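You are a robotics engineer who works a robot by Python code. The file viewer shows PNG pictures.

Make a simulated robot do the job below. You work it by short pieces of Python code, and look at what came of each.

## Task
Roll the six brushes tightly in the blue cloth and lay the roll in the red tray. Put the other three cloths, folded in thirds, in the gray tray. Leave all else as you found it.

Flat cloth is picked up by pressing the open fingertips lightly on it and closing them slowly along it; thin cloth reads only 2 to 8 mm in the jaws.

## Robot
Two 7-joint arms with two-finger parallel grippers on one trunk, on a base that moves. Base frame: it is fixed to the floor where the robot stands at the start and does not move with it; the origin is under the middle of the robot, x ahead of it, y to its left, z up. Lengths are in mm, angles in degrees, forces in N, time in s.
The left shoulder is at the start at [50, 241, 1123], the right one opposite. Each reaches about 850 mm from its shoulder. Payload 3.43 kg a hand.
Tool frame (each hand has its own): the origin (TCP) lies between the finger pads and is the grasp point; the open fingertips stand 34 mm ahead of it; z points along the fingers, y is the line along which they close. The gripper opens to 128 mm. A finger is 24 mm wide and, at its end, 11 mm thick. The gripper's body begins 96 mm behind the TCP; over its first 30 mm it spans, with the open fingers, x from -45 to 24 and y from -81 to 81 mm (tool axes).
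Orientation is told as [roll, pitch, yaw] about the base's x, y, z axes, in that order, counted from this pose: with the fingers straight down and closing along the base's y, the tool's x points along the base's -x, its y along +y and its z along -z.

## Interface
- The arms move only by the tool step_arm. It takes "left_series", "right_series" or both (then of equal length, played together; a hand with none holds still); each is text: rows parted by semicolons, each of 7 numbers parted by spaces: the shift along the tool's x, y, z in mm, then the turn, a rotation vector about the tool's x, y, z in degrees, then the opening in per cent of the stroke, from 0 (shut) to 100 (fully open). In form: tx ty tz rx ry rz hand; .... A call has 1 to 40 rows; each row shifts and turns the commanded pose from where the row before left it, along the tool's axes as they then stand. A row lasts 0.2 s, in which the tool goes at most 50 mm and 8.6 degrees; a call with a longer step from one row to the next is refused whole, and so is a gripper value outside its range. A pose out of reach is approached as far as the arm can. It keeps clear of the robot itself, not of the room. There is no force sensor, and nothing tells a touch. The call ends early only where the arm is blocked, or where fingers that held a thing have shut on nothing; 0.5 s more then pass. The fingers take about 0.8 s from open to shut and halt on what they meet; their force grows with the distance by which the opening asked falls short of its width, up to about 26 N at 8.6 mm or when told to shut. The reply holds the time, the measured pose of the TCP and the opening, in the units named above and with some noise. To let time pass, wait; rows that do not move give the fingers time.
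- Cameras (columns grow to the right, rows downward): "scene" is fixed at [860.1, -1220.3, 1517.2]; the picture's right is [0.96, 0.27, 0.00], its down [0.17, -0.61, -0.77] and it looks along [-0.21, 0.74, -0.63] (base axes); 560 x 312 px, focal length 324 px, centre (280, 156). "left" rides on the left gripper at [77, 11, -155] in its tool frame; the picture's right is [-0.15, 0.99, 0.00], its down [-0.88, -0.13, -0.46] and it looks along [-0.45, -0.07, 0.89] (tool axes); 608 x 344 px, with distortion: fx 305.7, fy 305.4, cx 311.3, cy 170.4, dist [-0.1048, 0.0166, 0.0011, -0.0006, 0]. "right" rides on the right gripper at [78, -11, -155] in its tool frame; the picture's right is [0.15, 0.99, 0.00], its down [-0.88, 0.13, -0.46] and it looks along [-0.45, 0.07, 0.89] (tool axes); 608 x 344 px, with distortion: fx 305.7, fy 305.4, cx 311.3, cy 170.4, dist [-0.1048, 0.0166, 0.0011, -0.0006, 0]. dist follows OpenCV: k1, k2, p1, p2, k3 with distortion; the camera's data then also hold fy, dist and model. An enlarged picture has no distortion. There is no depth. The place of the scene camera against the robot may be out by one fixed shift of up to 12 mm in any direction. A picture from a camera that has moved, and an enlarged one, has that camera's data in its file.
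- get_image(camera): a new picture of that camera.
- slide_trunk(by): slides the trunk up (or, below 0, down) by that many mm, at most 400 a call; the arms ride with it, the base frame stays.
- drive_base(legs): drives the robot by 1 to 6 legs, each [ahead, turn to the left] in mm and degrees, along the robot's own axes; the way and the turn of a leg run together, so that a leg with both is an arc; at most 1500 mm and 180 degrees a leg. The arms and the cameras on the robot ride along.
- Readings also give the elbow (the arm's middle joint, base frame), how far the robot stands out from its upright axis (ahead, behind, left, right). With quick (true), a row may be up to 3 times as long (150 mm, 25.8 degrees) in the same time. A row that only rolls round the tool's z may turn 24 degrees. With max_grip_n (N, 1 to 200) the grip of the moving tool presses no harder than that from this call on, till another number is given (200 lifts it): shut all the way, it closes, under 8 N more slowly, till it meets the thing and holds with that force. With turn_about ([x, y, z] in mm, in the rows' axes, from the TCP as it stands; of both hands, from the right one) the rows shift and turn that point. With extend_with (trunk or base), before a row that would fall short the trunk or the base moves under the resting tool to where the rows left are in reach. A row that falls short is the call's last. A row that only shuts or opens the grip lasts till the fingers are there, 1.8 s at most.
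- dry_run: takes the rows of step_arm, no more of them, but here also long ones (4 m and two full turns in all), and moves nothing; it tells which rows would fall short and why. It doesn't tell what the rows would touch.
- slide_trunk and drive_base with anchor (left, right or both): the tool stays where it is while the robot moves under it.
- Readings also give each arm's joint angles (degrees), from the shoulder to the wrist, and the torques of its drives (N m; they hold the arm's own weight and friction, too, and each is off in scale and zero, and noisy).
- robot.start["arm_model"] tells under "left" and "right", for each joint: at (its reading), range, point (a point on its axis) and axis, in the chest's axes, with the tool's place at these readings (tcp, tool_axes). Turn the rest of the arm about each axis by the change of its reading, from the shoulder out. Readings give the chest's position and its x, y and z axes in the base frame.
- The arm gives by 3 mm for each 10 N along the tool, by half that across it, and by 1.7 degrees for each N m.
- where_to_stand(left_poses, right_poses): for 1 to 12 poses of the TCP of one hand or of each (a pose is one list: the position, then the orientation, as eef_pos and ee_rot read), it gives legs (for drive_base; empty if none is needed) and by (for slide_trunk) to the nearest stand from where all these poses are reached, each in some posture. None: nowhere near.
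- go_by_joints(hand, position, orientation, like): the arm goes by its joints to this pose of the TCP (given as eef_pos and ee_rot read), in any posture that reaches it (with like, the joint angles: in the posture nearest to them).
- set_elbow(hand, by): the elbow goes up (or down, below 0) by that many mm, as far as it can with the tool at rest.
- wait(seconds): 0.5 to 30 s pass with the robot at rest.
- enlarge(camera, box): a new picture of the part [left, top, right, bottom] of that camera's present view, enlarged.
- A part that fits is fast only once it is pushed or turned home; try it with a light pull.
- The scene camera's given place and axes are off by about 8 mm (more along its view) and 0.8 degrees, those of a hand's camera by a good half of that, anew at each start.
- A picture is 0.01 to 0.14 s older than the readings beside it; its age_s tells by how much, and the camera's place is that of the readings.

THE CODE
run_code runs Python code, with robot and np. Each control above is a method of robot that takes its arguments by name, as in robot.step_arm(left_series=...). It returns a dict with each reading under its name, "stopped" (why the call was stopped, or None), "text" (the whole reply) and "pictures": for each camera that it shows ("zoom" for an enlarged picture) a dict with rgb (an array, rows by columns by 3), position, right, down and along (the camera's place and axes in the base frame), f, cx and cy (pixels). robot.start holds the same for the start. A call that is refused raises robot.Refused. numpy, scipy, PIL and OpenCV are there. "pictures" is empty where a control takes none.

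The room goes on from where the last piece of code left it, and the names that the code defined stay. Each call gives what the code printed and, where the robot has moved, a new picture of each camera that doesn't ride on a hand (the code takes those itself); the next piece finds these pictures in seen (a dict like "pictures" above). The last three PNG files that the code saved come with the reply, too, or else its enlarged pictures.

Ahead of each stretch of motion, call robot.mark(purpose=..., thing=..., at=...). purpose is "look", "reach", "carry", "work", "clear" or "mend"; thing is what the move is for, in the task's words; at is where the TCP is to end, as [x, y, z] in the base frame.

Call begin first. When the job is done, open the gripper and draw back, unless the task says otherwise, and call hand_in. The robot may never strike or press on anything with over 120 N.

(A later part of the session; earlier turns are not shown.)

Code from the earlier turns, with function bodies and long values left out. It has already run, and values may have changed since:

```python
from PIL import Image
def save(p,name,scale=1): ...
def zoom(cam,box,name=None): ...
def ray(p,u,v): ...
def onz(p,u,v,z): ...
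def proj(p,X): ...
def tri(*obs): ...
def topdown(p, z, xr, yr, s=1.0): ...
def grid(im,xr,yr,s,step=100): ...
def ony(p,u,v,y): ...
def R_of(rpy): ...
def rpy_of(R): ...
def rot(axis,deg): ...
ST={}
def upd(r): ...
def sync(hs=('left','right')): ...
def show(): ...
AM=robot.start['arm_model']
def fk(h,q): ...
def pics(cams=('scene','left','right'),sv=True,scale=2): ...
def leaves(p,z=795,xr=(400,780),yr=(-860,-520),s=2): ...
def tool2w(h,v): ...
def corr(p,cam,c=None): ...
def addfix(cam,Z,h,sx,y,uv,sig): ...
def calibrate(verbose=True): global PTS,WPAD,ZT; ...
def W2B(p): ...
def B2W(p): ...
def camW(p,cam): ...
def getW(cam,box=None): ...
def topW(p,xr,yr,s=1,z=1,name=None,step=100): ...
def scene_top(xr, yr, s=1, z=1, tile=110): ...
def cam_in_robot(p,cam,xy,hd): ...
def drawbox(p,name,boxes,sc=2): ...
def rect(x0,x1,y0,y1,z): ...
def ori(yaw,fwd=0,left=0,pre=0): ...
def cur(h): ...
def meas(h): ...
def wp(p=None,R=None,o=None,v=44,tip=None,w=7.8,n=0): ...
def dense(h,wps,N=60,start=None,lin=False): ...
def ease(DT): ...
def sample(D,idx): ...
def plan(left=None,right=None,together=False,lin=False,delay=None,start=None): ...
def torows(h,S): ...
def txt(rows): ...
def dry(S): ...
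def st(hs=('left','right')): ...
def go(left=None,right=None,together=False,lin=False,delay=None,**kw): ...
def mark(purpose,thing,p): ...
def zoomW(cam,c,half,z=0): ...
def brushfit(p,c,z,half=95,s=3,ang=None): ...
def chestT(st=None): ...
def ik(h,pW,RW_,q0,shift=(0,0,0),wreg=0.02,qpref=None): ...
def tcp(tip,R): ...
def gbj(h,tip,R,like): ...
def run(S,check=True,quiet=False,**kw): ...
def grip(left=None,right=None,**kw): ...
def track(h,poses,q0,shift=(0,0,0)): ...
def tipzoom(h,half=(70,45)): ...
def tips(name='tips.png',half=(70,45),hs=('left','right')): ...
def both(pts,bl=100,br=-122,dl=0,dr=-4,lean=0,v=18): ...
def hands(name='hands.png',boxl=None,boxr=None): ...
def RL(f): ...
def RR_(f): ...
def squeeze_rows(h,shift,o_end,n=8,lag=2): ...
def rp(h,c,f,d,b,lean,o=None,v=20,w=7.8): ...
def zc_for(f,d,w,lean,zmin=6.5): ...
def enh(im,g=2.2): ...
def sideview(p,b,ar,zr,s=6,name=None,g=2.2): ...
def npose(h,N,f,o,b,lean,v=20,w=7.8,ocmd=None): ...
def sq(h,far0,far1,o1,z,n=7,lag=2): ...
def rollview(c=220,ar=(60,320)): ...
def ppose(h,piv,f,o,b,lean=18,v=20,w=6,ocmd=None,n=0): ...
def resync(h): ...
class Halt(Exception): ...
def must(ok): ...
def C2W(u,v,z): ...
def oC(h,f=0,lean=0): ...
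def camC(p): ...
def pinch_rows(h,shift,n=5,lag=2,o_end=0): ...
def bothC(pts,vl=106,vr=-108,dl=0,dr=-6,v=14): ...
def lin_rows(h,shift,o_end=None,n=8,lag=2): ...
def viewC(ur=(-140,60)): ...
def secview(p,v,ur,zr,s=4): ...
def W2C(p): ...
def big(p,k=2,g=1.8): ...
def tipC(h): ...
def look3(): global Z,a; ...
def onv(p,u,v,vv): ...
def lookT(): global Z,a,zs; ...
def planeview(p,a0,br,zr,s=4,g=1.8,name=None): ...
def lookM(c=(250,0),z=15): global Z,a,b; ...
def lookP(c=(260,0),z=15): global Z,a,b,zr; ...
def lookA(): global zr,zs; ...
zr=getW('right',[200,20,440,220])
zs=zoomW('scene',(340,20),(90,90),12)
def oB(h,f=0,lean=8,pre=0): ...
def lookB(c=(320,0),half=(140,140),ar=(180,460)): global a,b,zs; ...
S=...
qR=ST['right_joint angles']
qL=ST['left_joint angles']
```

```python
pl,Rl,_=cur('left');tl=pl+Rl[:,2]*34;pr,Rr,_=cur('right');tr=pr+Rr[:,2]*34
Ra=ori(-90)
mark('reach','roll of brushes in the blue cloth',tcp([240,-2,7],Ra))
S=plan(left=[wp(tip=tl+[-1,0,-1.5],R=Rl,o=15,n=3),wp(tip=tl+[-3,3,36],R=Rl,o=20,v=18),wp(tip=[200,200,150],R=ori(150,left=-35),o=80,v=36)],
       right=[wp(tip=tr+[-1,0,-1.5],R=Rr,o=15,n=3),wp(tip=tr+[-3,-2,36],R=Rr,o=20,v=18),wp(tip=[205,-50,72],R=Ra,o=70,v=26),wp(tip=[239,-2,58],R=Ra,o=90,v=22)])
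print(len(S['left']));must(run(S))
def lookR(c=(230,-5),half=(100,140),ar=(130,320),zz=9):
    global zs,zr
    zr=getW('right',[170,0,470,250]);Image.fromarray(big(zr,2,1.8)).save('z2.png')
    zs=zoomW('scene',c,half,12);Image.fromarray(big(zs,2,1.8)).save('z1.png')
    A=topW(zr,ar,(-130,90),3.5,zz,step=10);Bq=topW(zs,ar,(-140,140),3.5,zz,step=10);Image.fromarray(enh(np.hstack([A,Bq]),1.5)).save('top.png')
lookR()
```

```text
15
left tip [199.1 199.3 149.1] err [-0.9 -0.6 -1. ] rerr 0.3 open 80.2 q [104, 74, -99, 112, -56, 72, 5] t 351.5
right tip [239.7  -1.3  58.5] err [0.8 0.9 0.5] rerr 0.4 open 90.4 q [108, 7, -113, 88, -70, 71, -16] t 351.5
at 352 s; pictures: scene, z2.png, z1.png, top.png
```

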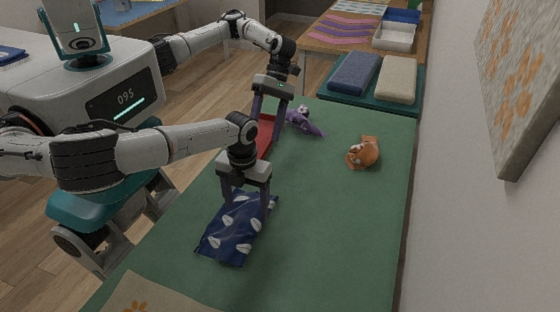

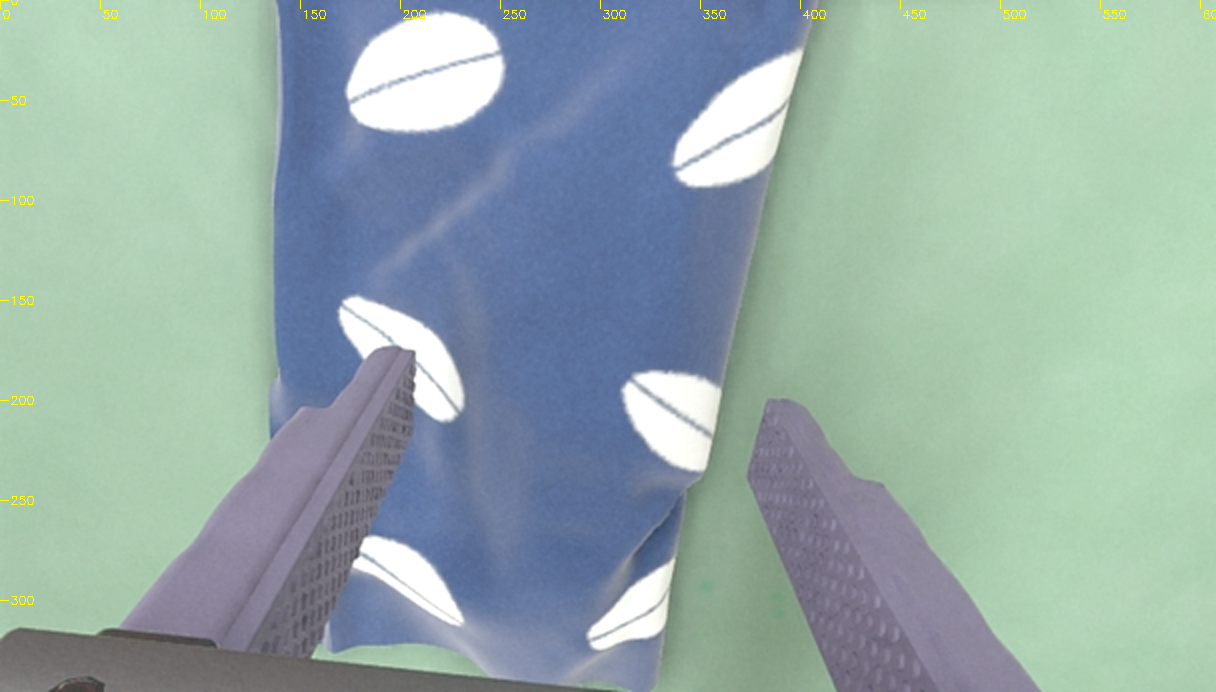

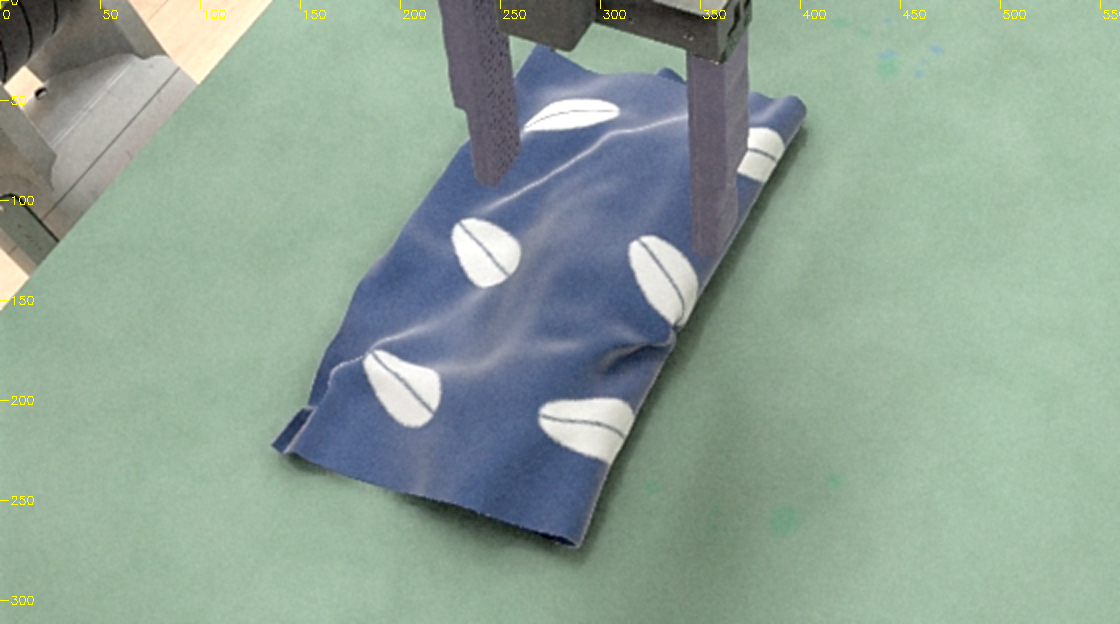

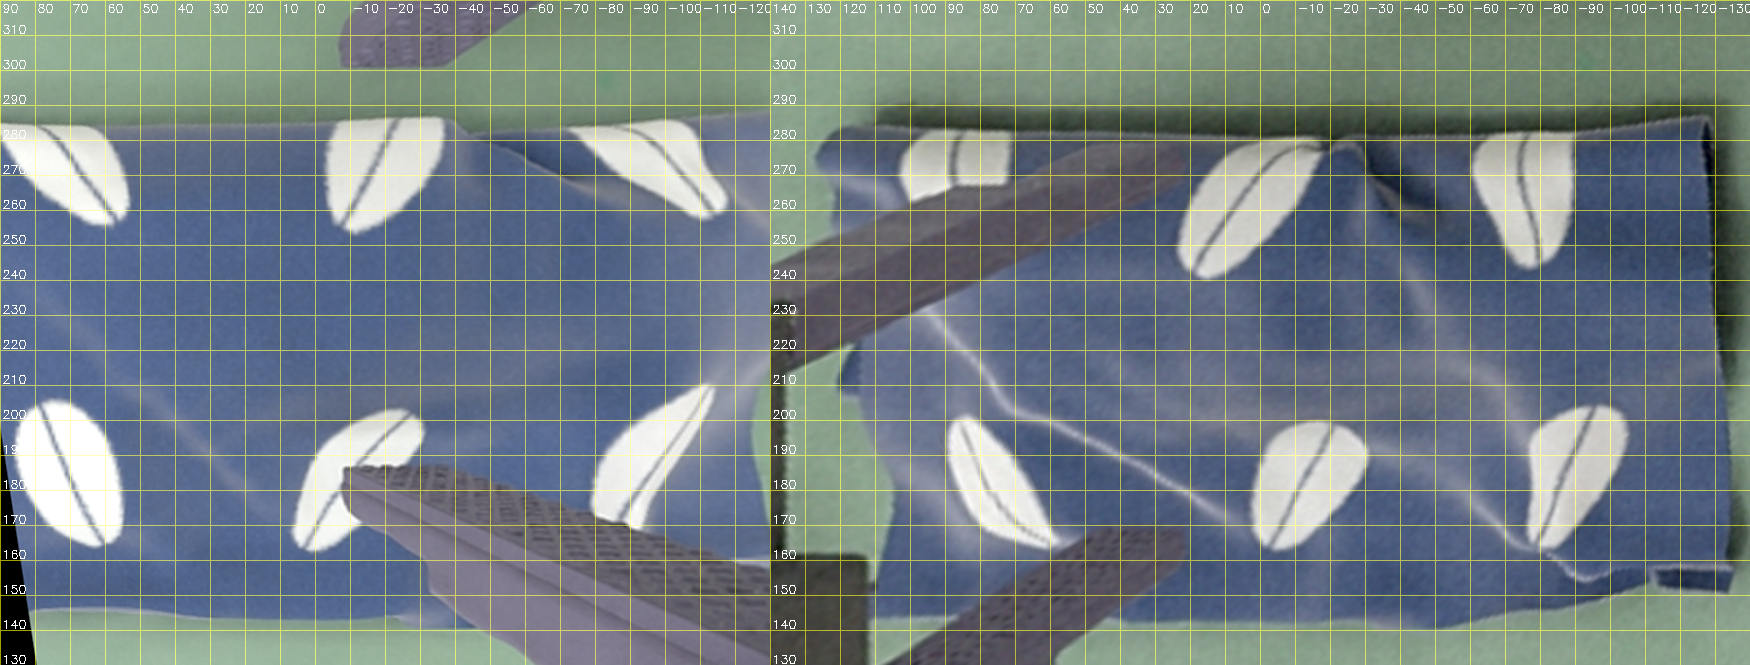

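```python
zl=zoomW('left',(235,105),(55,35),12);Image.fromarray(big(zl,2,2.4)).save('z1.png');print(zl['position'])
zs2=zoomW('scene',(230,-120),(50,30),12);Image.fromarray(big(zs2,2,2.6)).save('z2.png')
print(tri((zr,230,208),(zs,243,144)),tri((zr,311,190),(zs,318,121)))
zl2=zoomW('left',(225,0),(70,110),12);Image.fromarray(big(zl2,2,2.0)).save('z3.png')
```

```text
[259.39347031 271.01542582 331.4991706 ]
(array([198.3, -30.3,   9.3]), [4.6, 4.6]) (array([2.512e+02, 2.000e-01, 3.180e+01]), [0.8, 0.8])
at 352 s; pictures: z1.png, z2.png, z3.png
```

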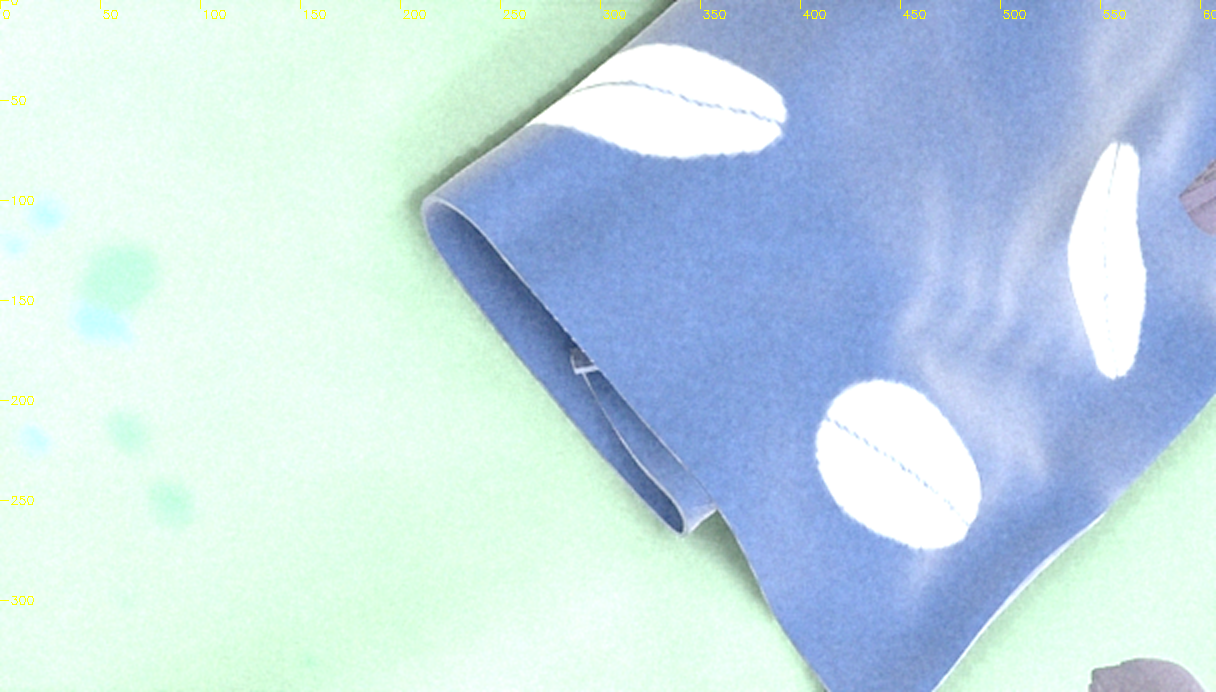

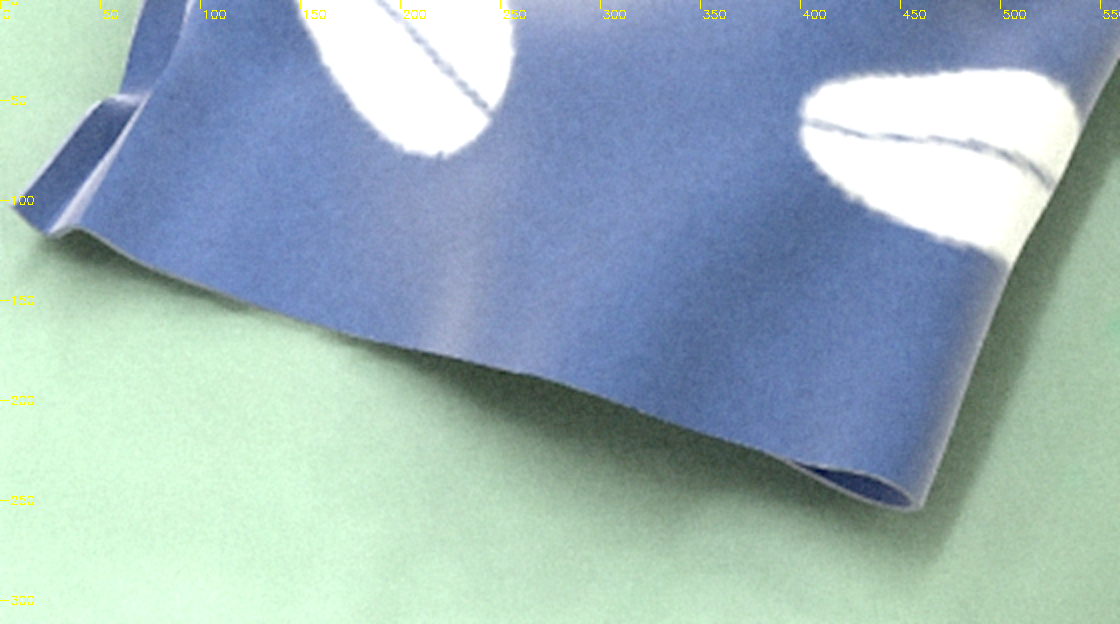

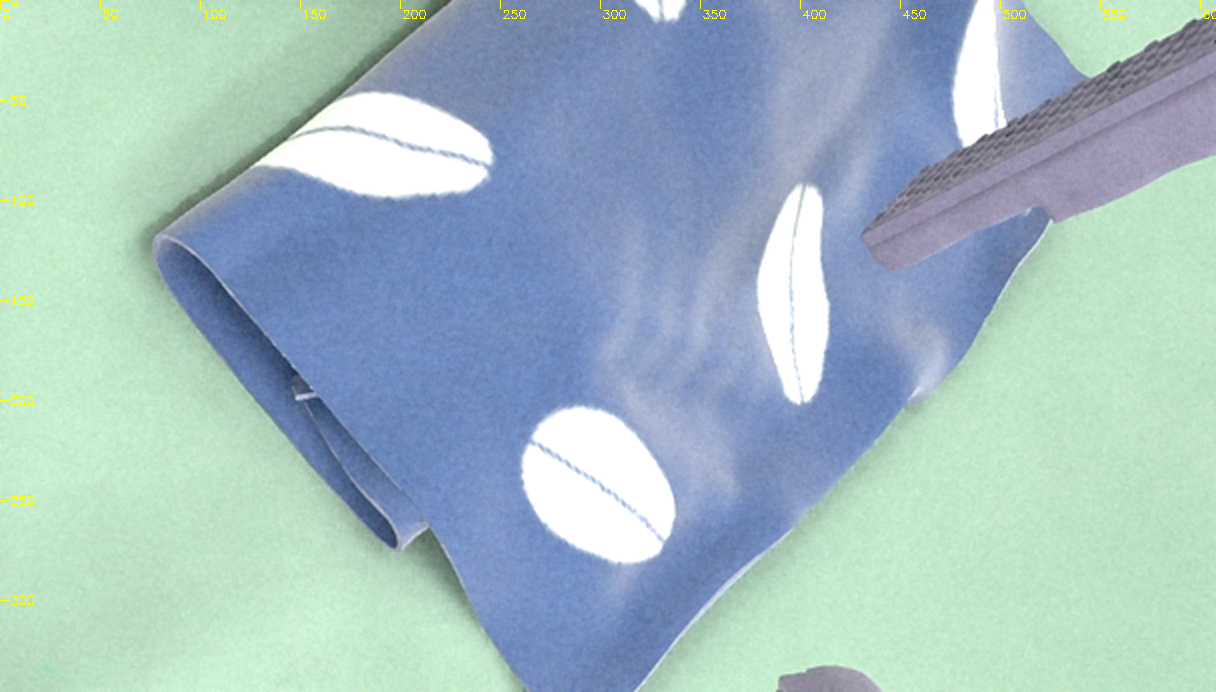

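```python
def oP(f): return ori(0,fwd=f)
bc=-17
pre=[wp(tip=[205,bc,62],R=ori(-40,fwd=20),o=100,v=20),wp(tip=[186,bc,24],R=oP(40),o=100,v=16),wp(tip=[195,bc,13],R=oP(42),o=100,v=9)]
stroke=[wp(tip=[213,bc,16],R=oP(42),o=100,v=8),wp(tip=[225,bc,26],R=oP(40),o=100,v=8),wp(tip=[238,bc,31],R=oP(30),o=100,v=8,w=5)]
S=plan(right=pre+stroke);print(len(S['right']),dry(S))
mark('work','roll of brushes in the blue cloth',tcp([290,bc,31],oP(10)))
must(run(S))
def lookE():
    global zl,zs
    zl=zoomW('left',(245,60),(70,80),15);Image.fromarray(big(zl,2,2.0)).save('z2.png')
    zs=zoomW('scene',(245,-5),(100,140),12);Image.fromarray(big(zs,2,1.8)).save('z1.png')
    Image.fromarray(enh(topW(zs,(130,340),(-140,140),4,9,step=10),1.4)).save('top.png')
lookE()
```

```text
23 every row is in reach
right tip [239.8 -16.2  32. ] err [1.7 0.6 1. ] rerr 0.4 open 100.5 q [115, 4, -124, 117, -112, 62, -60] t 356.5
at 357 s; pictures: scene, z2.png, z1.png, top.png
```

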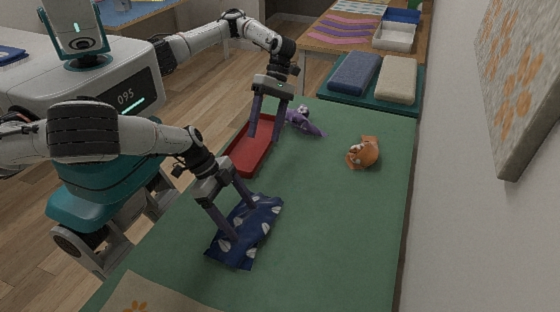

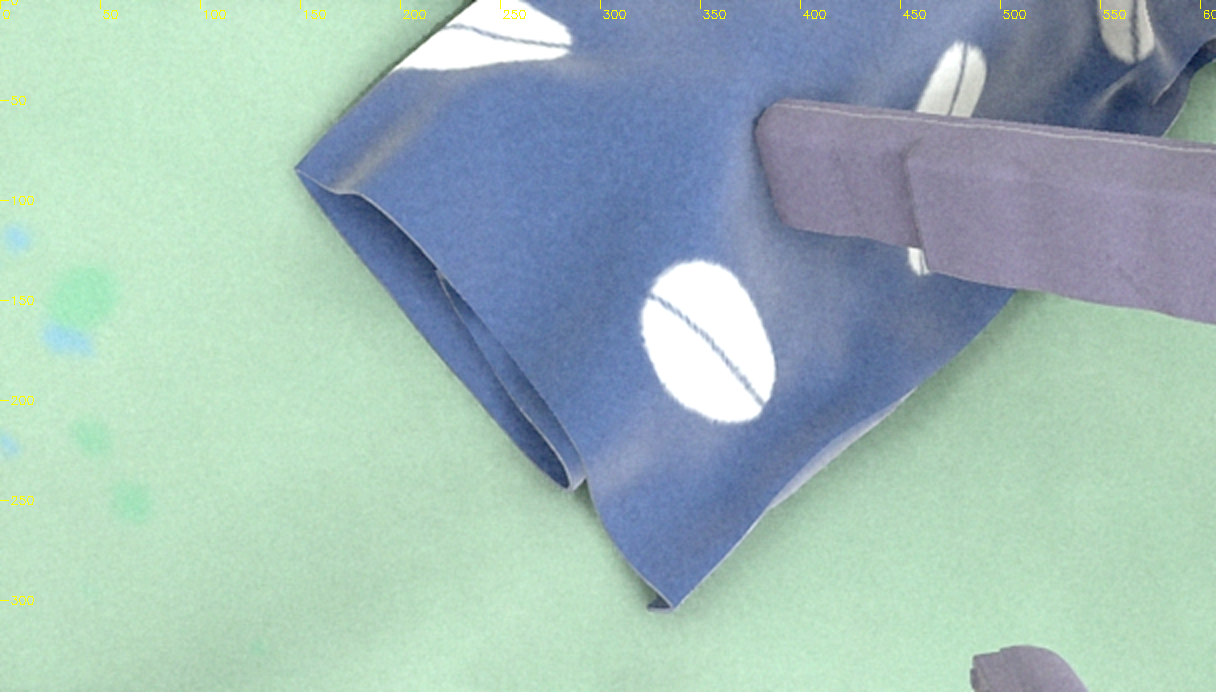

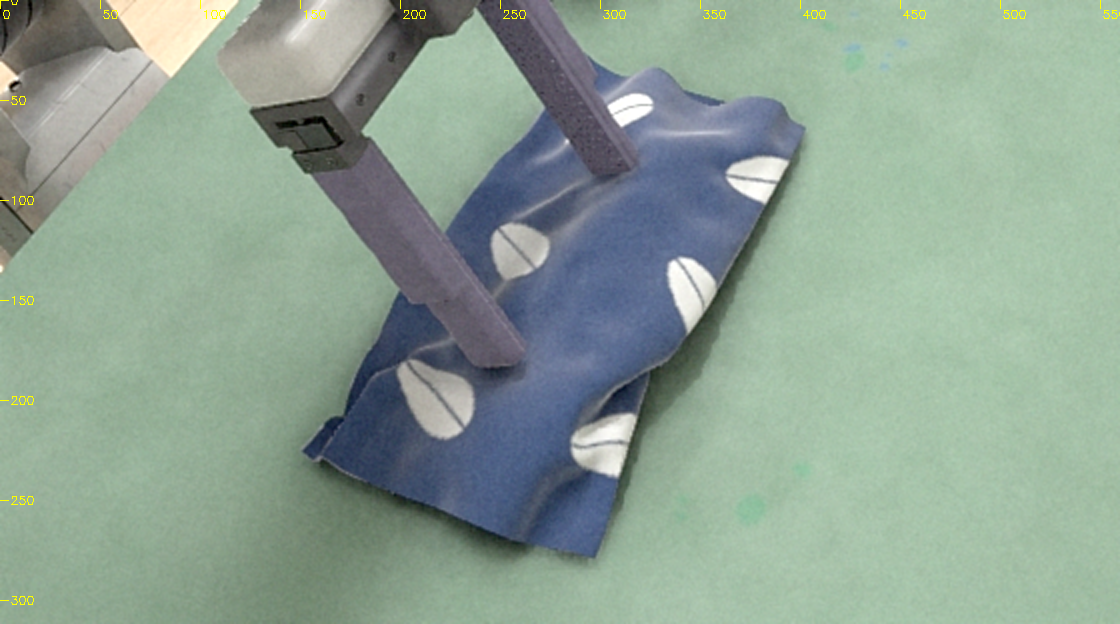

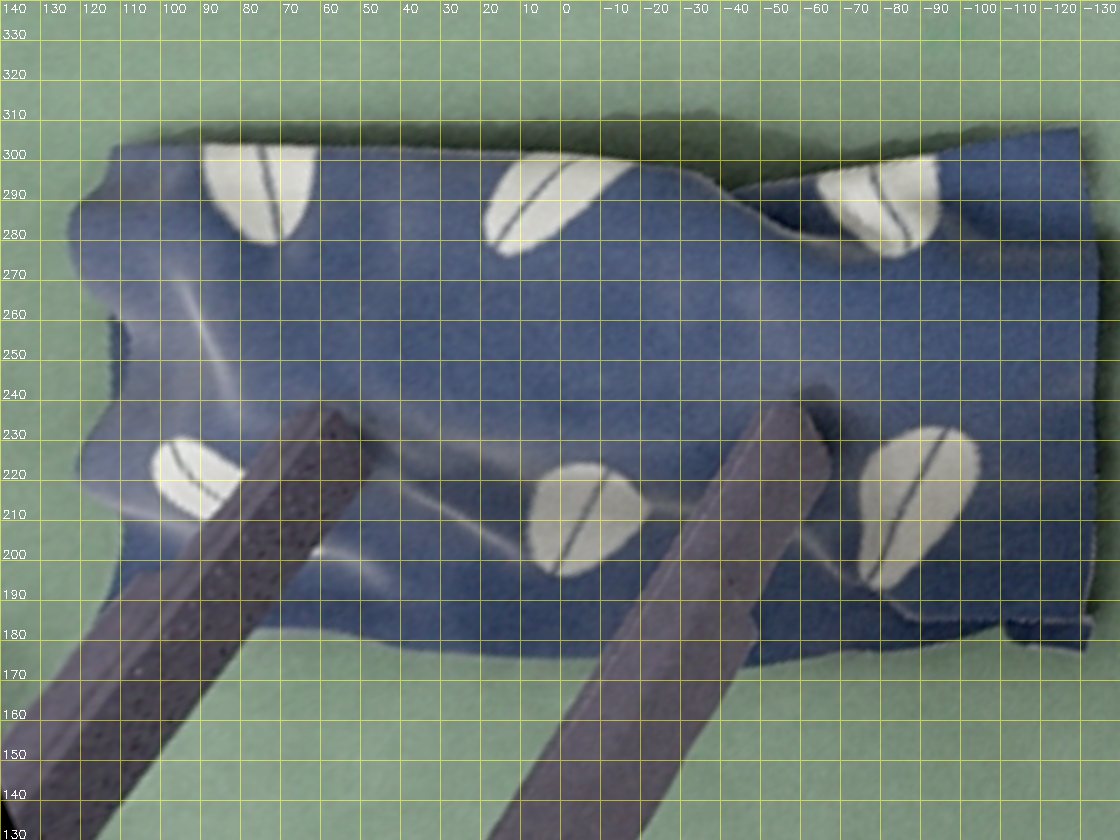

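```python
import inspect
st()
lookE()
zr=getW('right');Image.fromarray(big(zr,2,1.6)).save('z3.png')
```

```text
left tip [198.9 199.3 148.8] err [-1.1 -0.6 -1.3] rerr 0.2 open 80.2 q [107, 74, -102, 112, -56, 71, 4] t 356.5
right tip [239.8 -16.2  32. ] err [1.7 0.6 1. ] rerr 0.4 open 100.5 q [115, 4, -124, 117, -112, 62, -60] t 356.5
at 357 s; pictures: z1.png, top.png, z3.png
```

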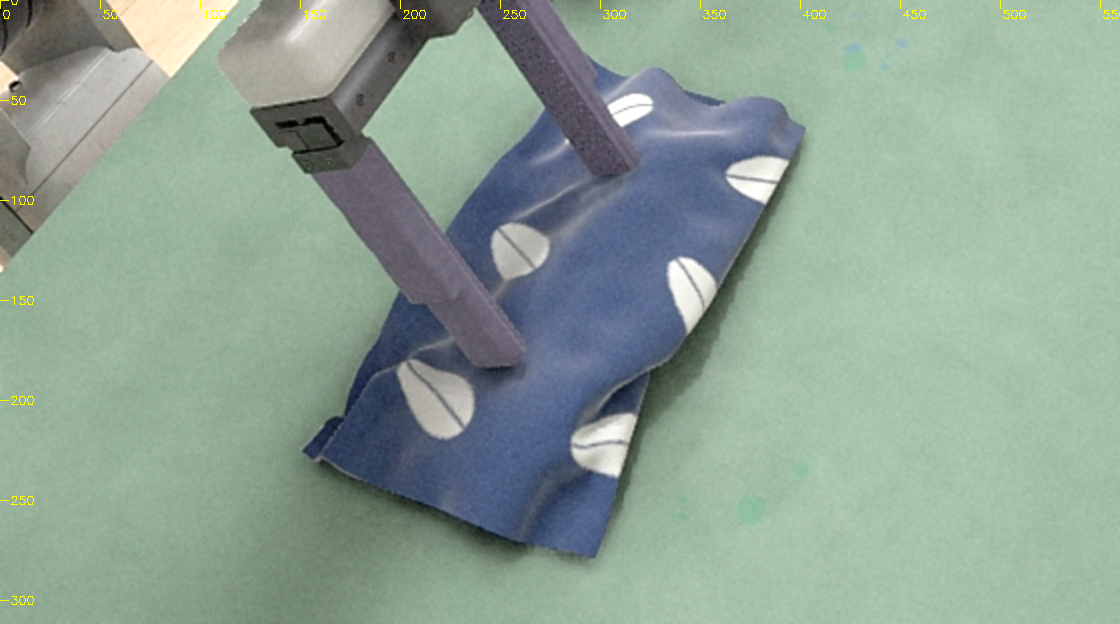

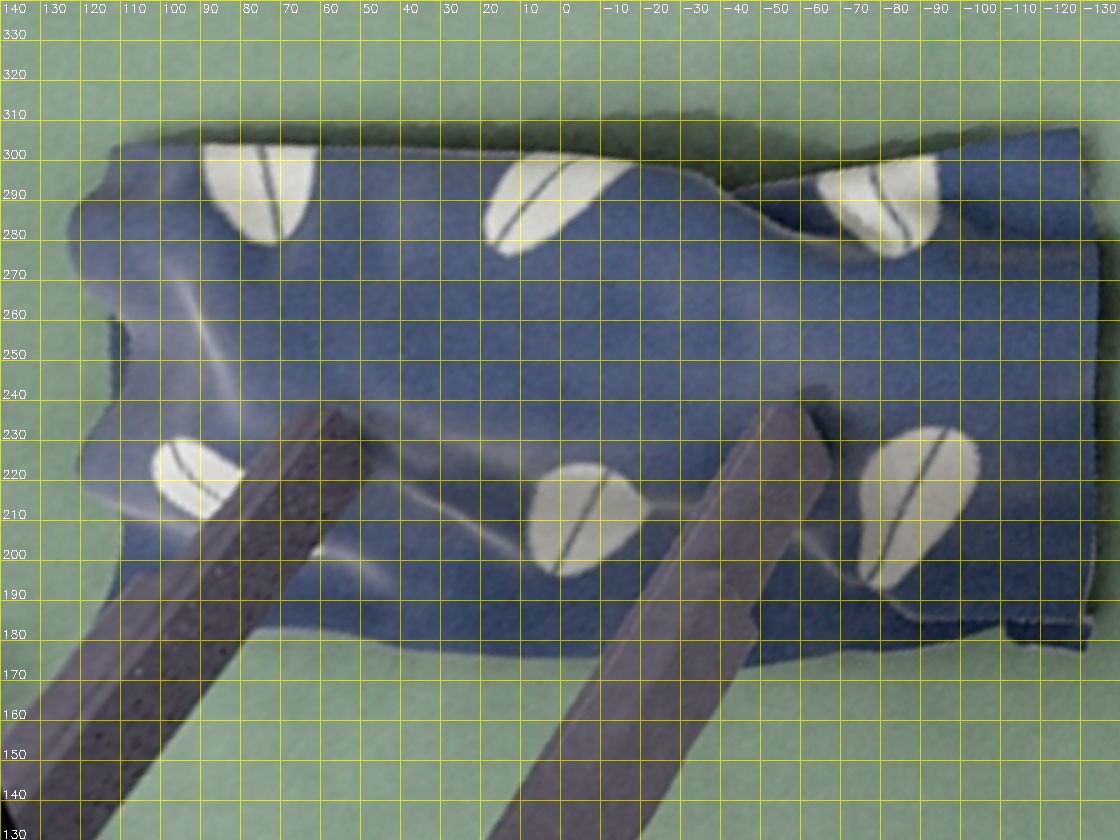

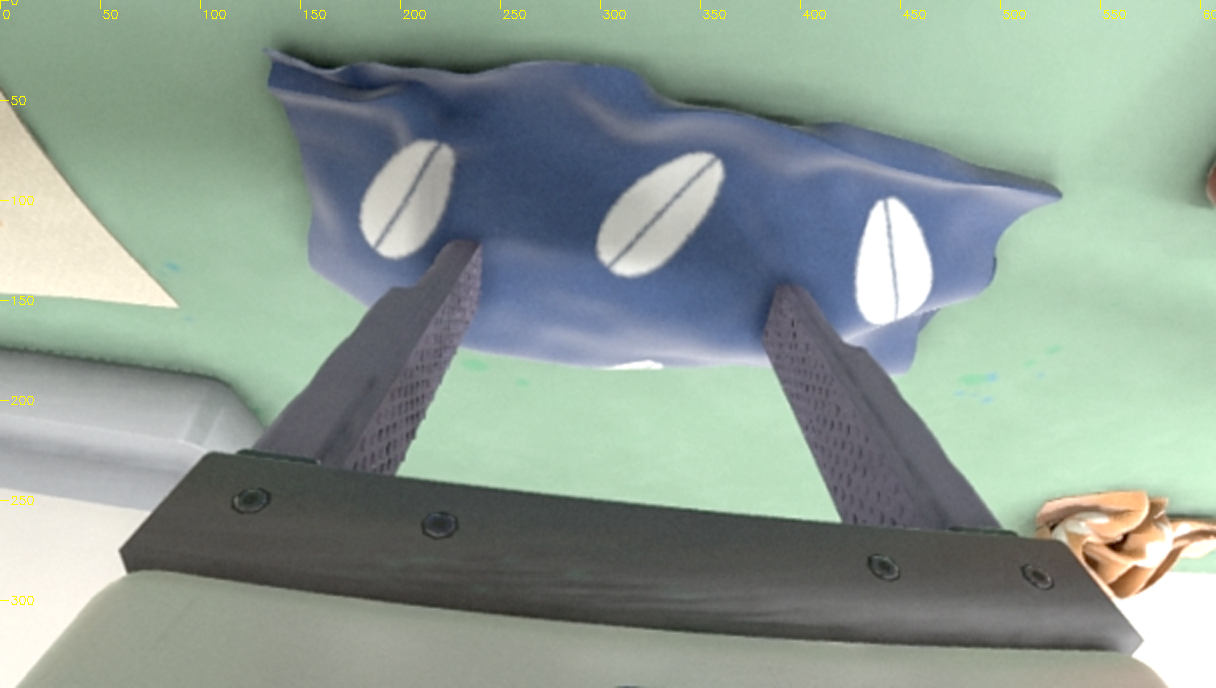

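View z2.png

```text
The path z2.png is not an absolute path, it should start with `/`. Maybe you meant /z2.png?
```

```python
import os;print(os.getcwd())
Image.fromarray(big(zl,2,2.2)).save('z2.png')
s=getW('scene');Image.fromarray(big(s,2,1.2)).save('z1.png')
```

```text
/workdir/runs/start0
at 357 s; pictures: z2.png, z1.png
```

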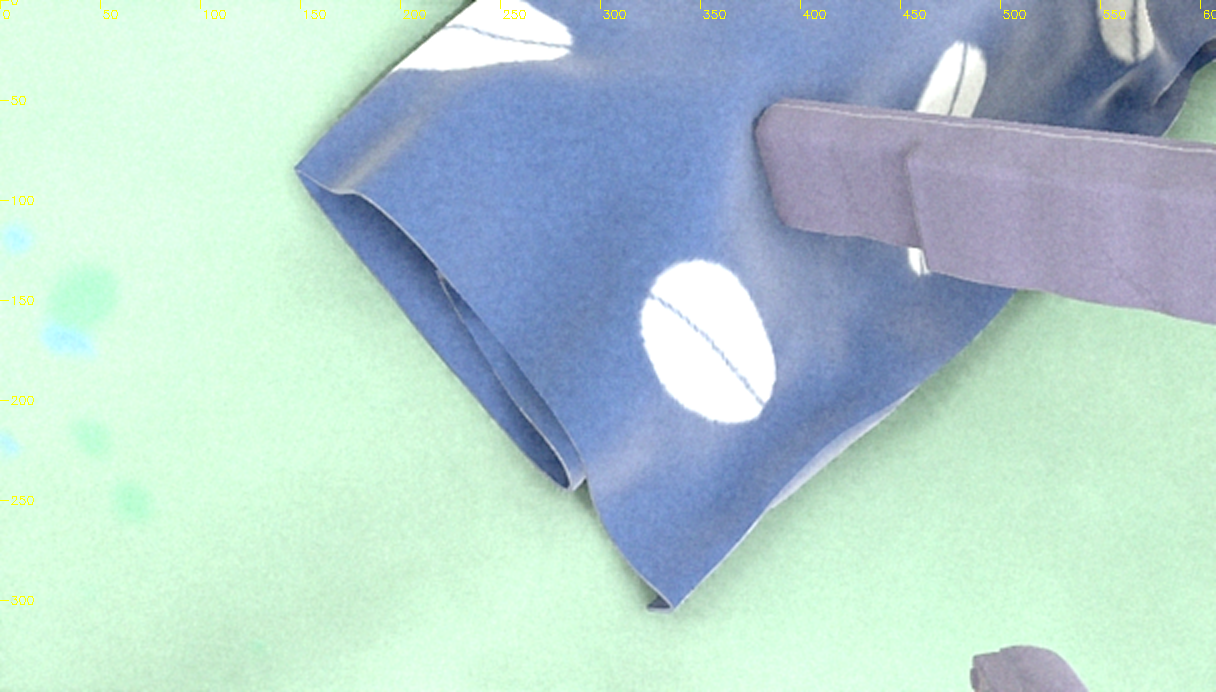

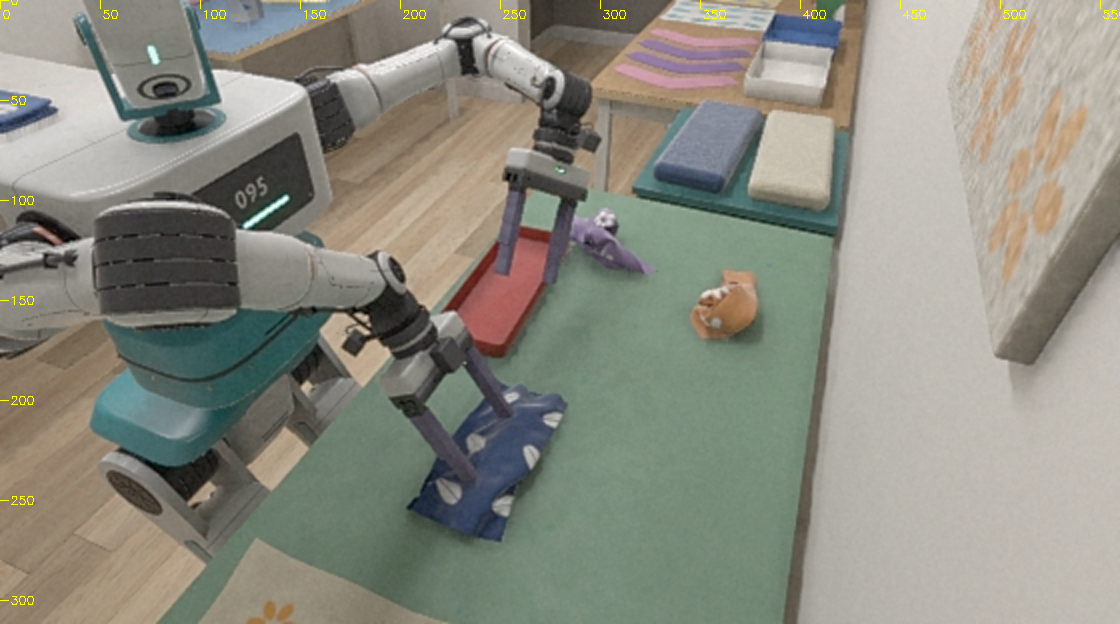

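```python
print(cur('right'))
mark('work','roll the brushes in the blue cloth',tcp([280,bc,31.5],oP(12)))
must(go(right=[wp(tip=[255,bc,32.5],R=oP(17),v=6,w=4),wp(tip=[278,bc,31],R=oP(12),v=7,w=4)]))
lookE()
```

```text
(array([221.        , -17.        ,  60.44486373]), array([[-8.66025404e-01,  6.86805145e-18,  5.00000000e-01],
       [-9.82821824e-18,  1.00000000e+00,  3.43402573e-18],
       [-5.00000000e-01,  0.00000000e+00, -8.66025404e-01]]), np.float64(100.0))
right tip [279.  -16.   33.5] err [1.  0.8 2.5] rerr 0.5 open 100.3 q [110, 8, -120, 95, -83, 61, -98] t 358.6
at 359 s; pictures: scene, z2.png, z1.png, top.png
```

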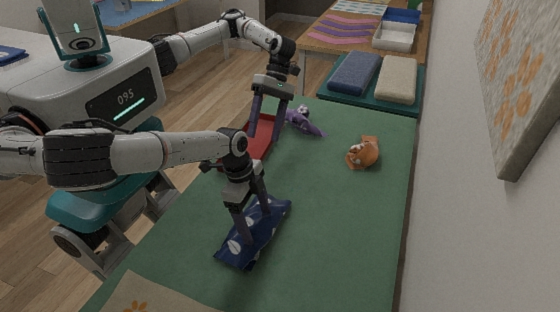

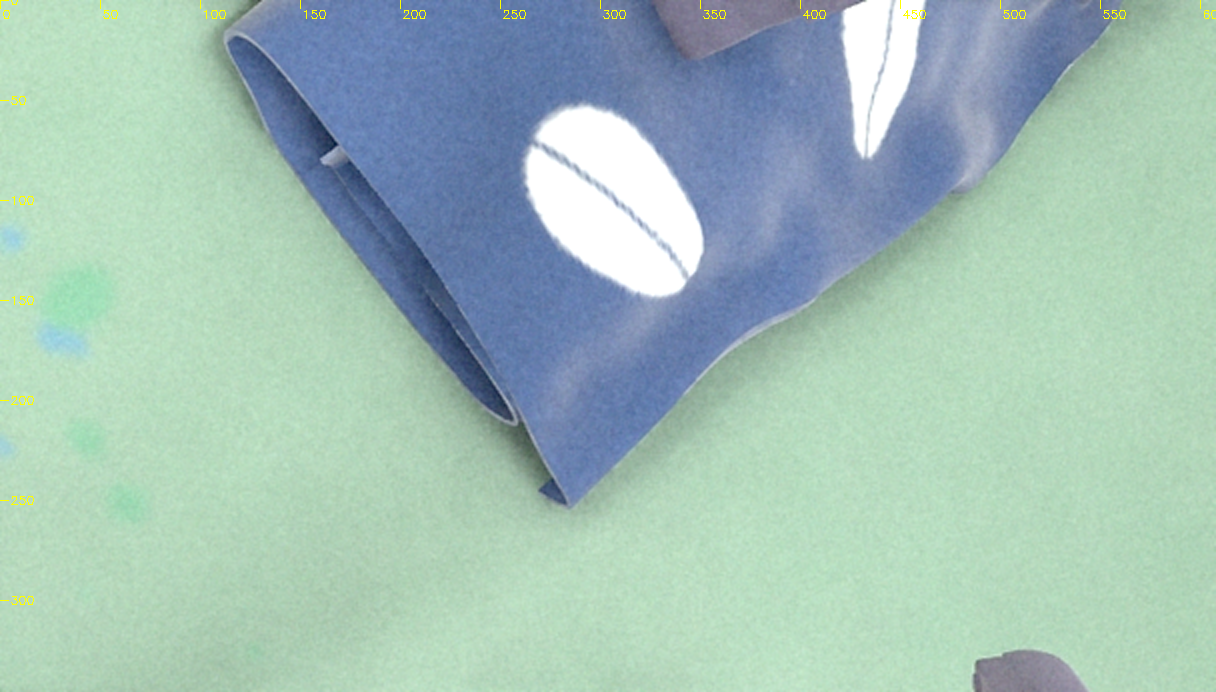

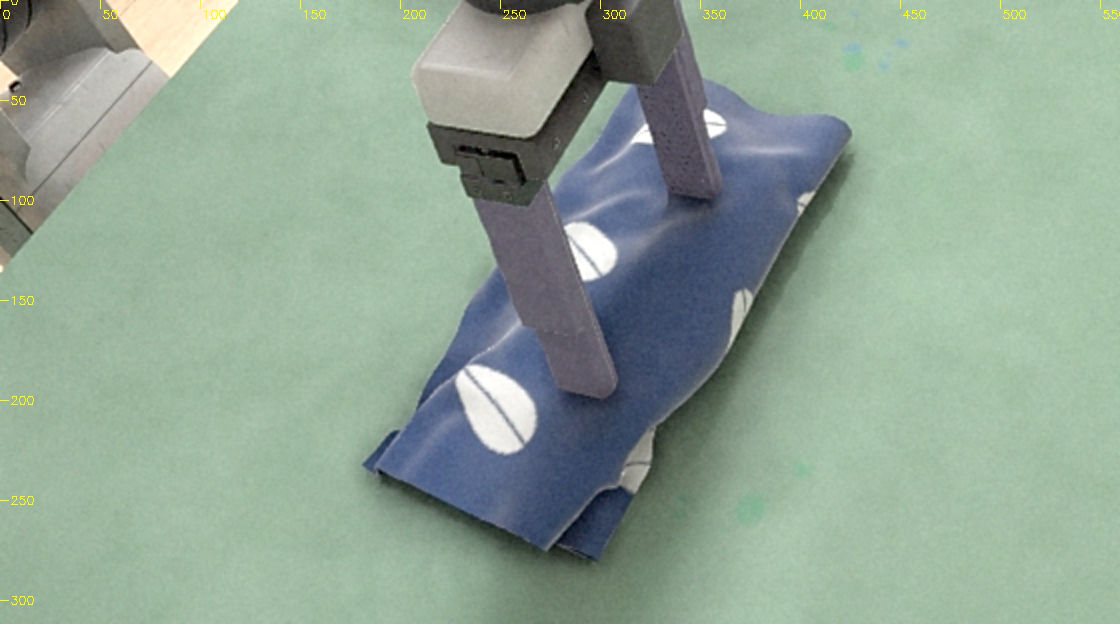

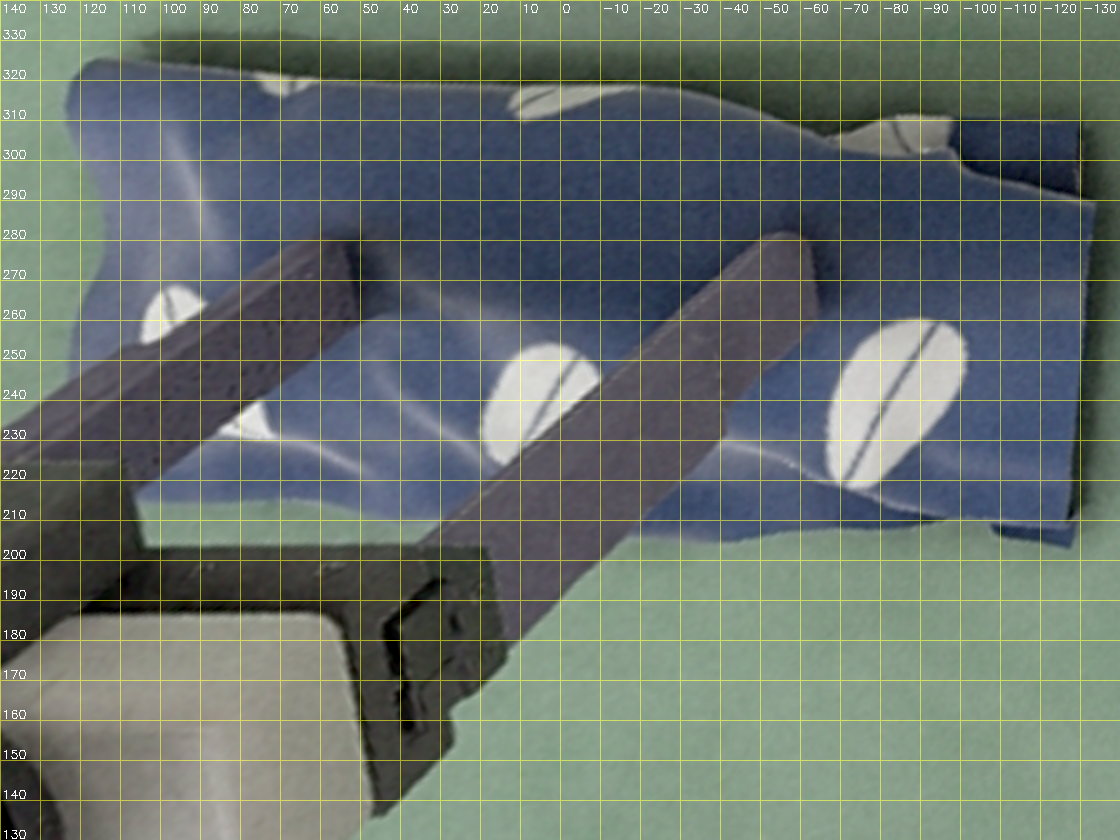

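```python
mark('reach','tail of the blue cloth',tcp([205,bc,30],oP(0)))
must(go(right=[wp(tip=[277,bc,46],R=oP(12),v=12),wp(tip=[225,bc,50],R=oP(4),v=30),wp(tip=[203,bc,36],R=oP(0),v=20)]))
lookE()
zr=getW('right',[60,0,560,250]);Image.fromarray(big(zr,2,1.6)).save('z2.png')
Image.fromarray(enh(topW(zs,(170,350),(-140,140),4,5,step=10),1.4)).save('top.png')
```

```text
right tip [203.7 -16.1  36.5] err [0.7 0.9 0.5] rerr 0.4 open 100.5 q [109, 10, -116, 99, -73, 66, -100] t 360.2
at 360 s; pictures: scene, z1.png, z2.png, top.png
```

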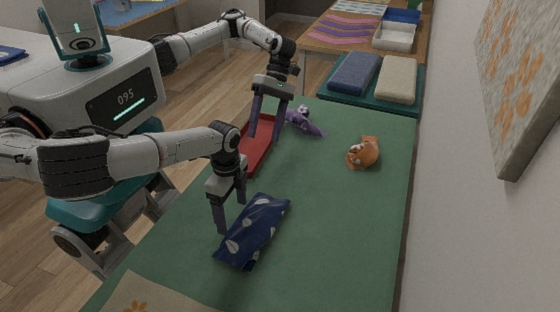

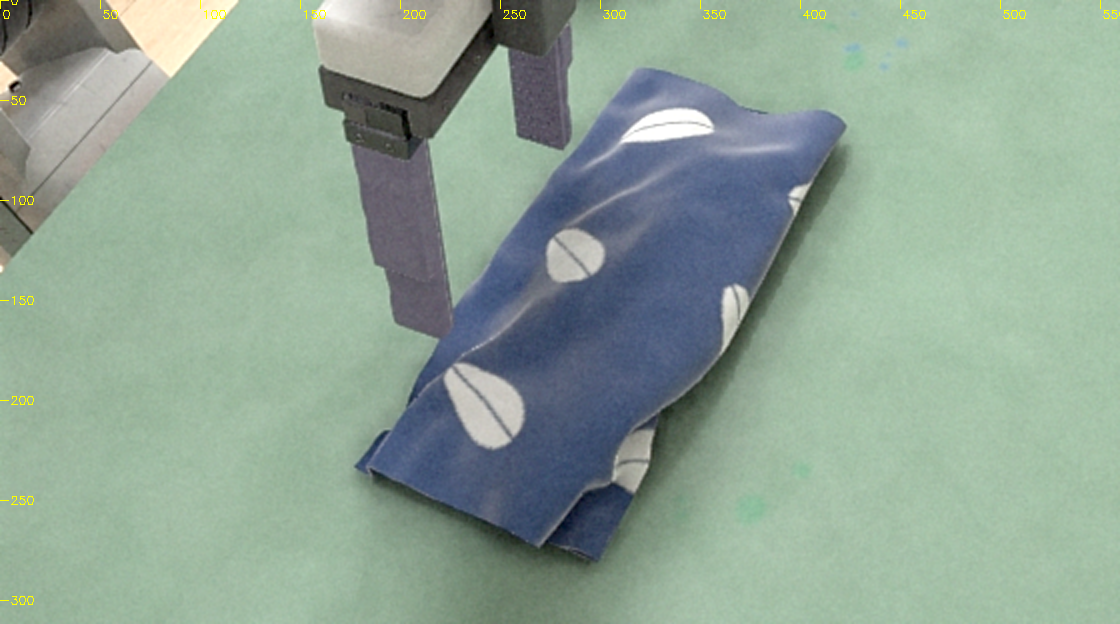

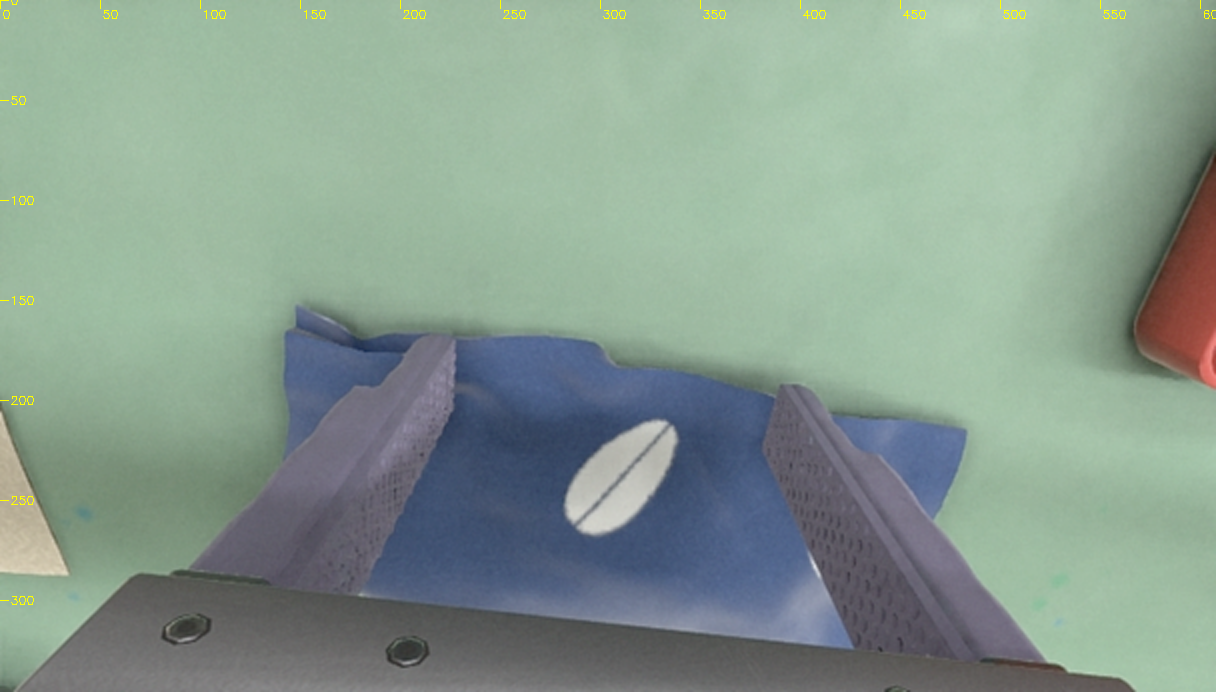

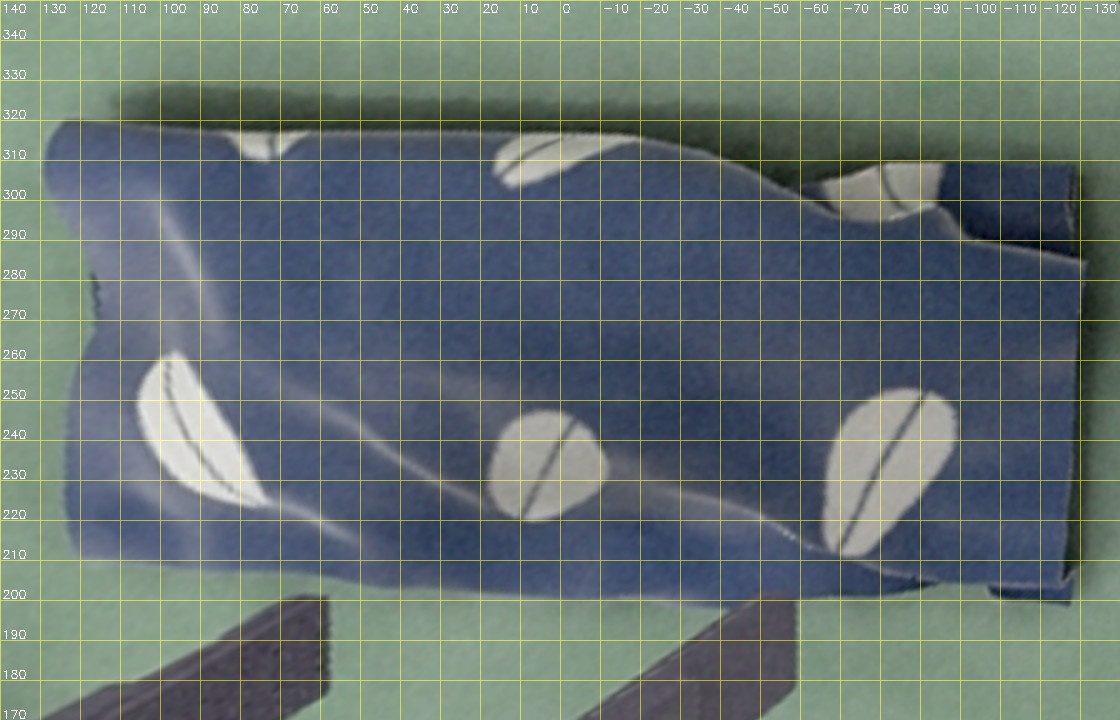

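```python
for zz in(3,10,18):
    print(zz,[onz(zr,u,v,zz).round(0)[:2].tolist() for u,v in[(148,153),(143,165),(230,168),(295,170),(310,182),(385,197),(483,215)]])
zl2=getW('left');Image.fromarray(big(zl2,2,1.8)).save('z2.png')
zl=zoomW('left',(260,90),(75,60),15);Image.fromarray(big(zl,2,2.0)).save('z3.png')
ims=[]
for zz in (10,18):
    ims.append(np.vstack([topW(zr,(180,260),(-140,140),2.2,zz,step=20),topW(zs,(180,260),(-140,140),2.2,zz,step=20),topW(zl2,(180,260),(-140,140),2.2,zz,step=20)]))
Image.fromarray(enh(np.hstack(ims),1.5)).save('top.png')
```

```text
3 [[201.0, -127.0], [210.0, -131.0], [203.0, -71.0], [197.0, -25.0], [205.0, -14.0], [208.0, 43.0], [211.0, 121.0]]
10 [[198.0, -124.0], [207.0, -128.0], [200.0, -70.0], [195.0, -26.0], [202.0, -14.0], [205.0, 41.0], [209.0, 116.0]]
18 [[196.0, -121.0], [204.0, -124.0], [198.0, -68.0], [193.0, -26.0], [199.0, -15.0], [202.0, 38.0], [206.0, 111.0]]
at 360 s; pictures: z2.png, z3.png, top.png
```

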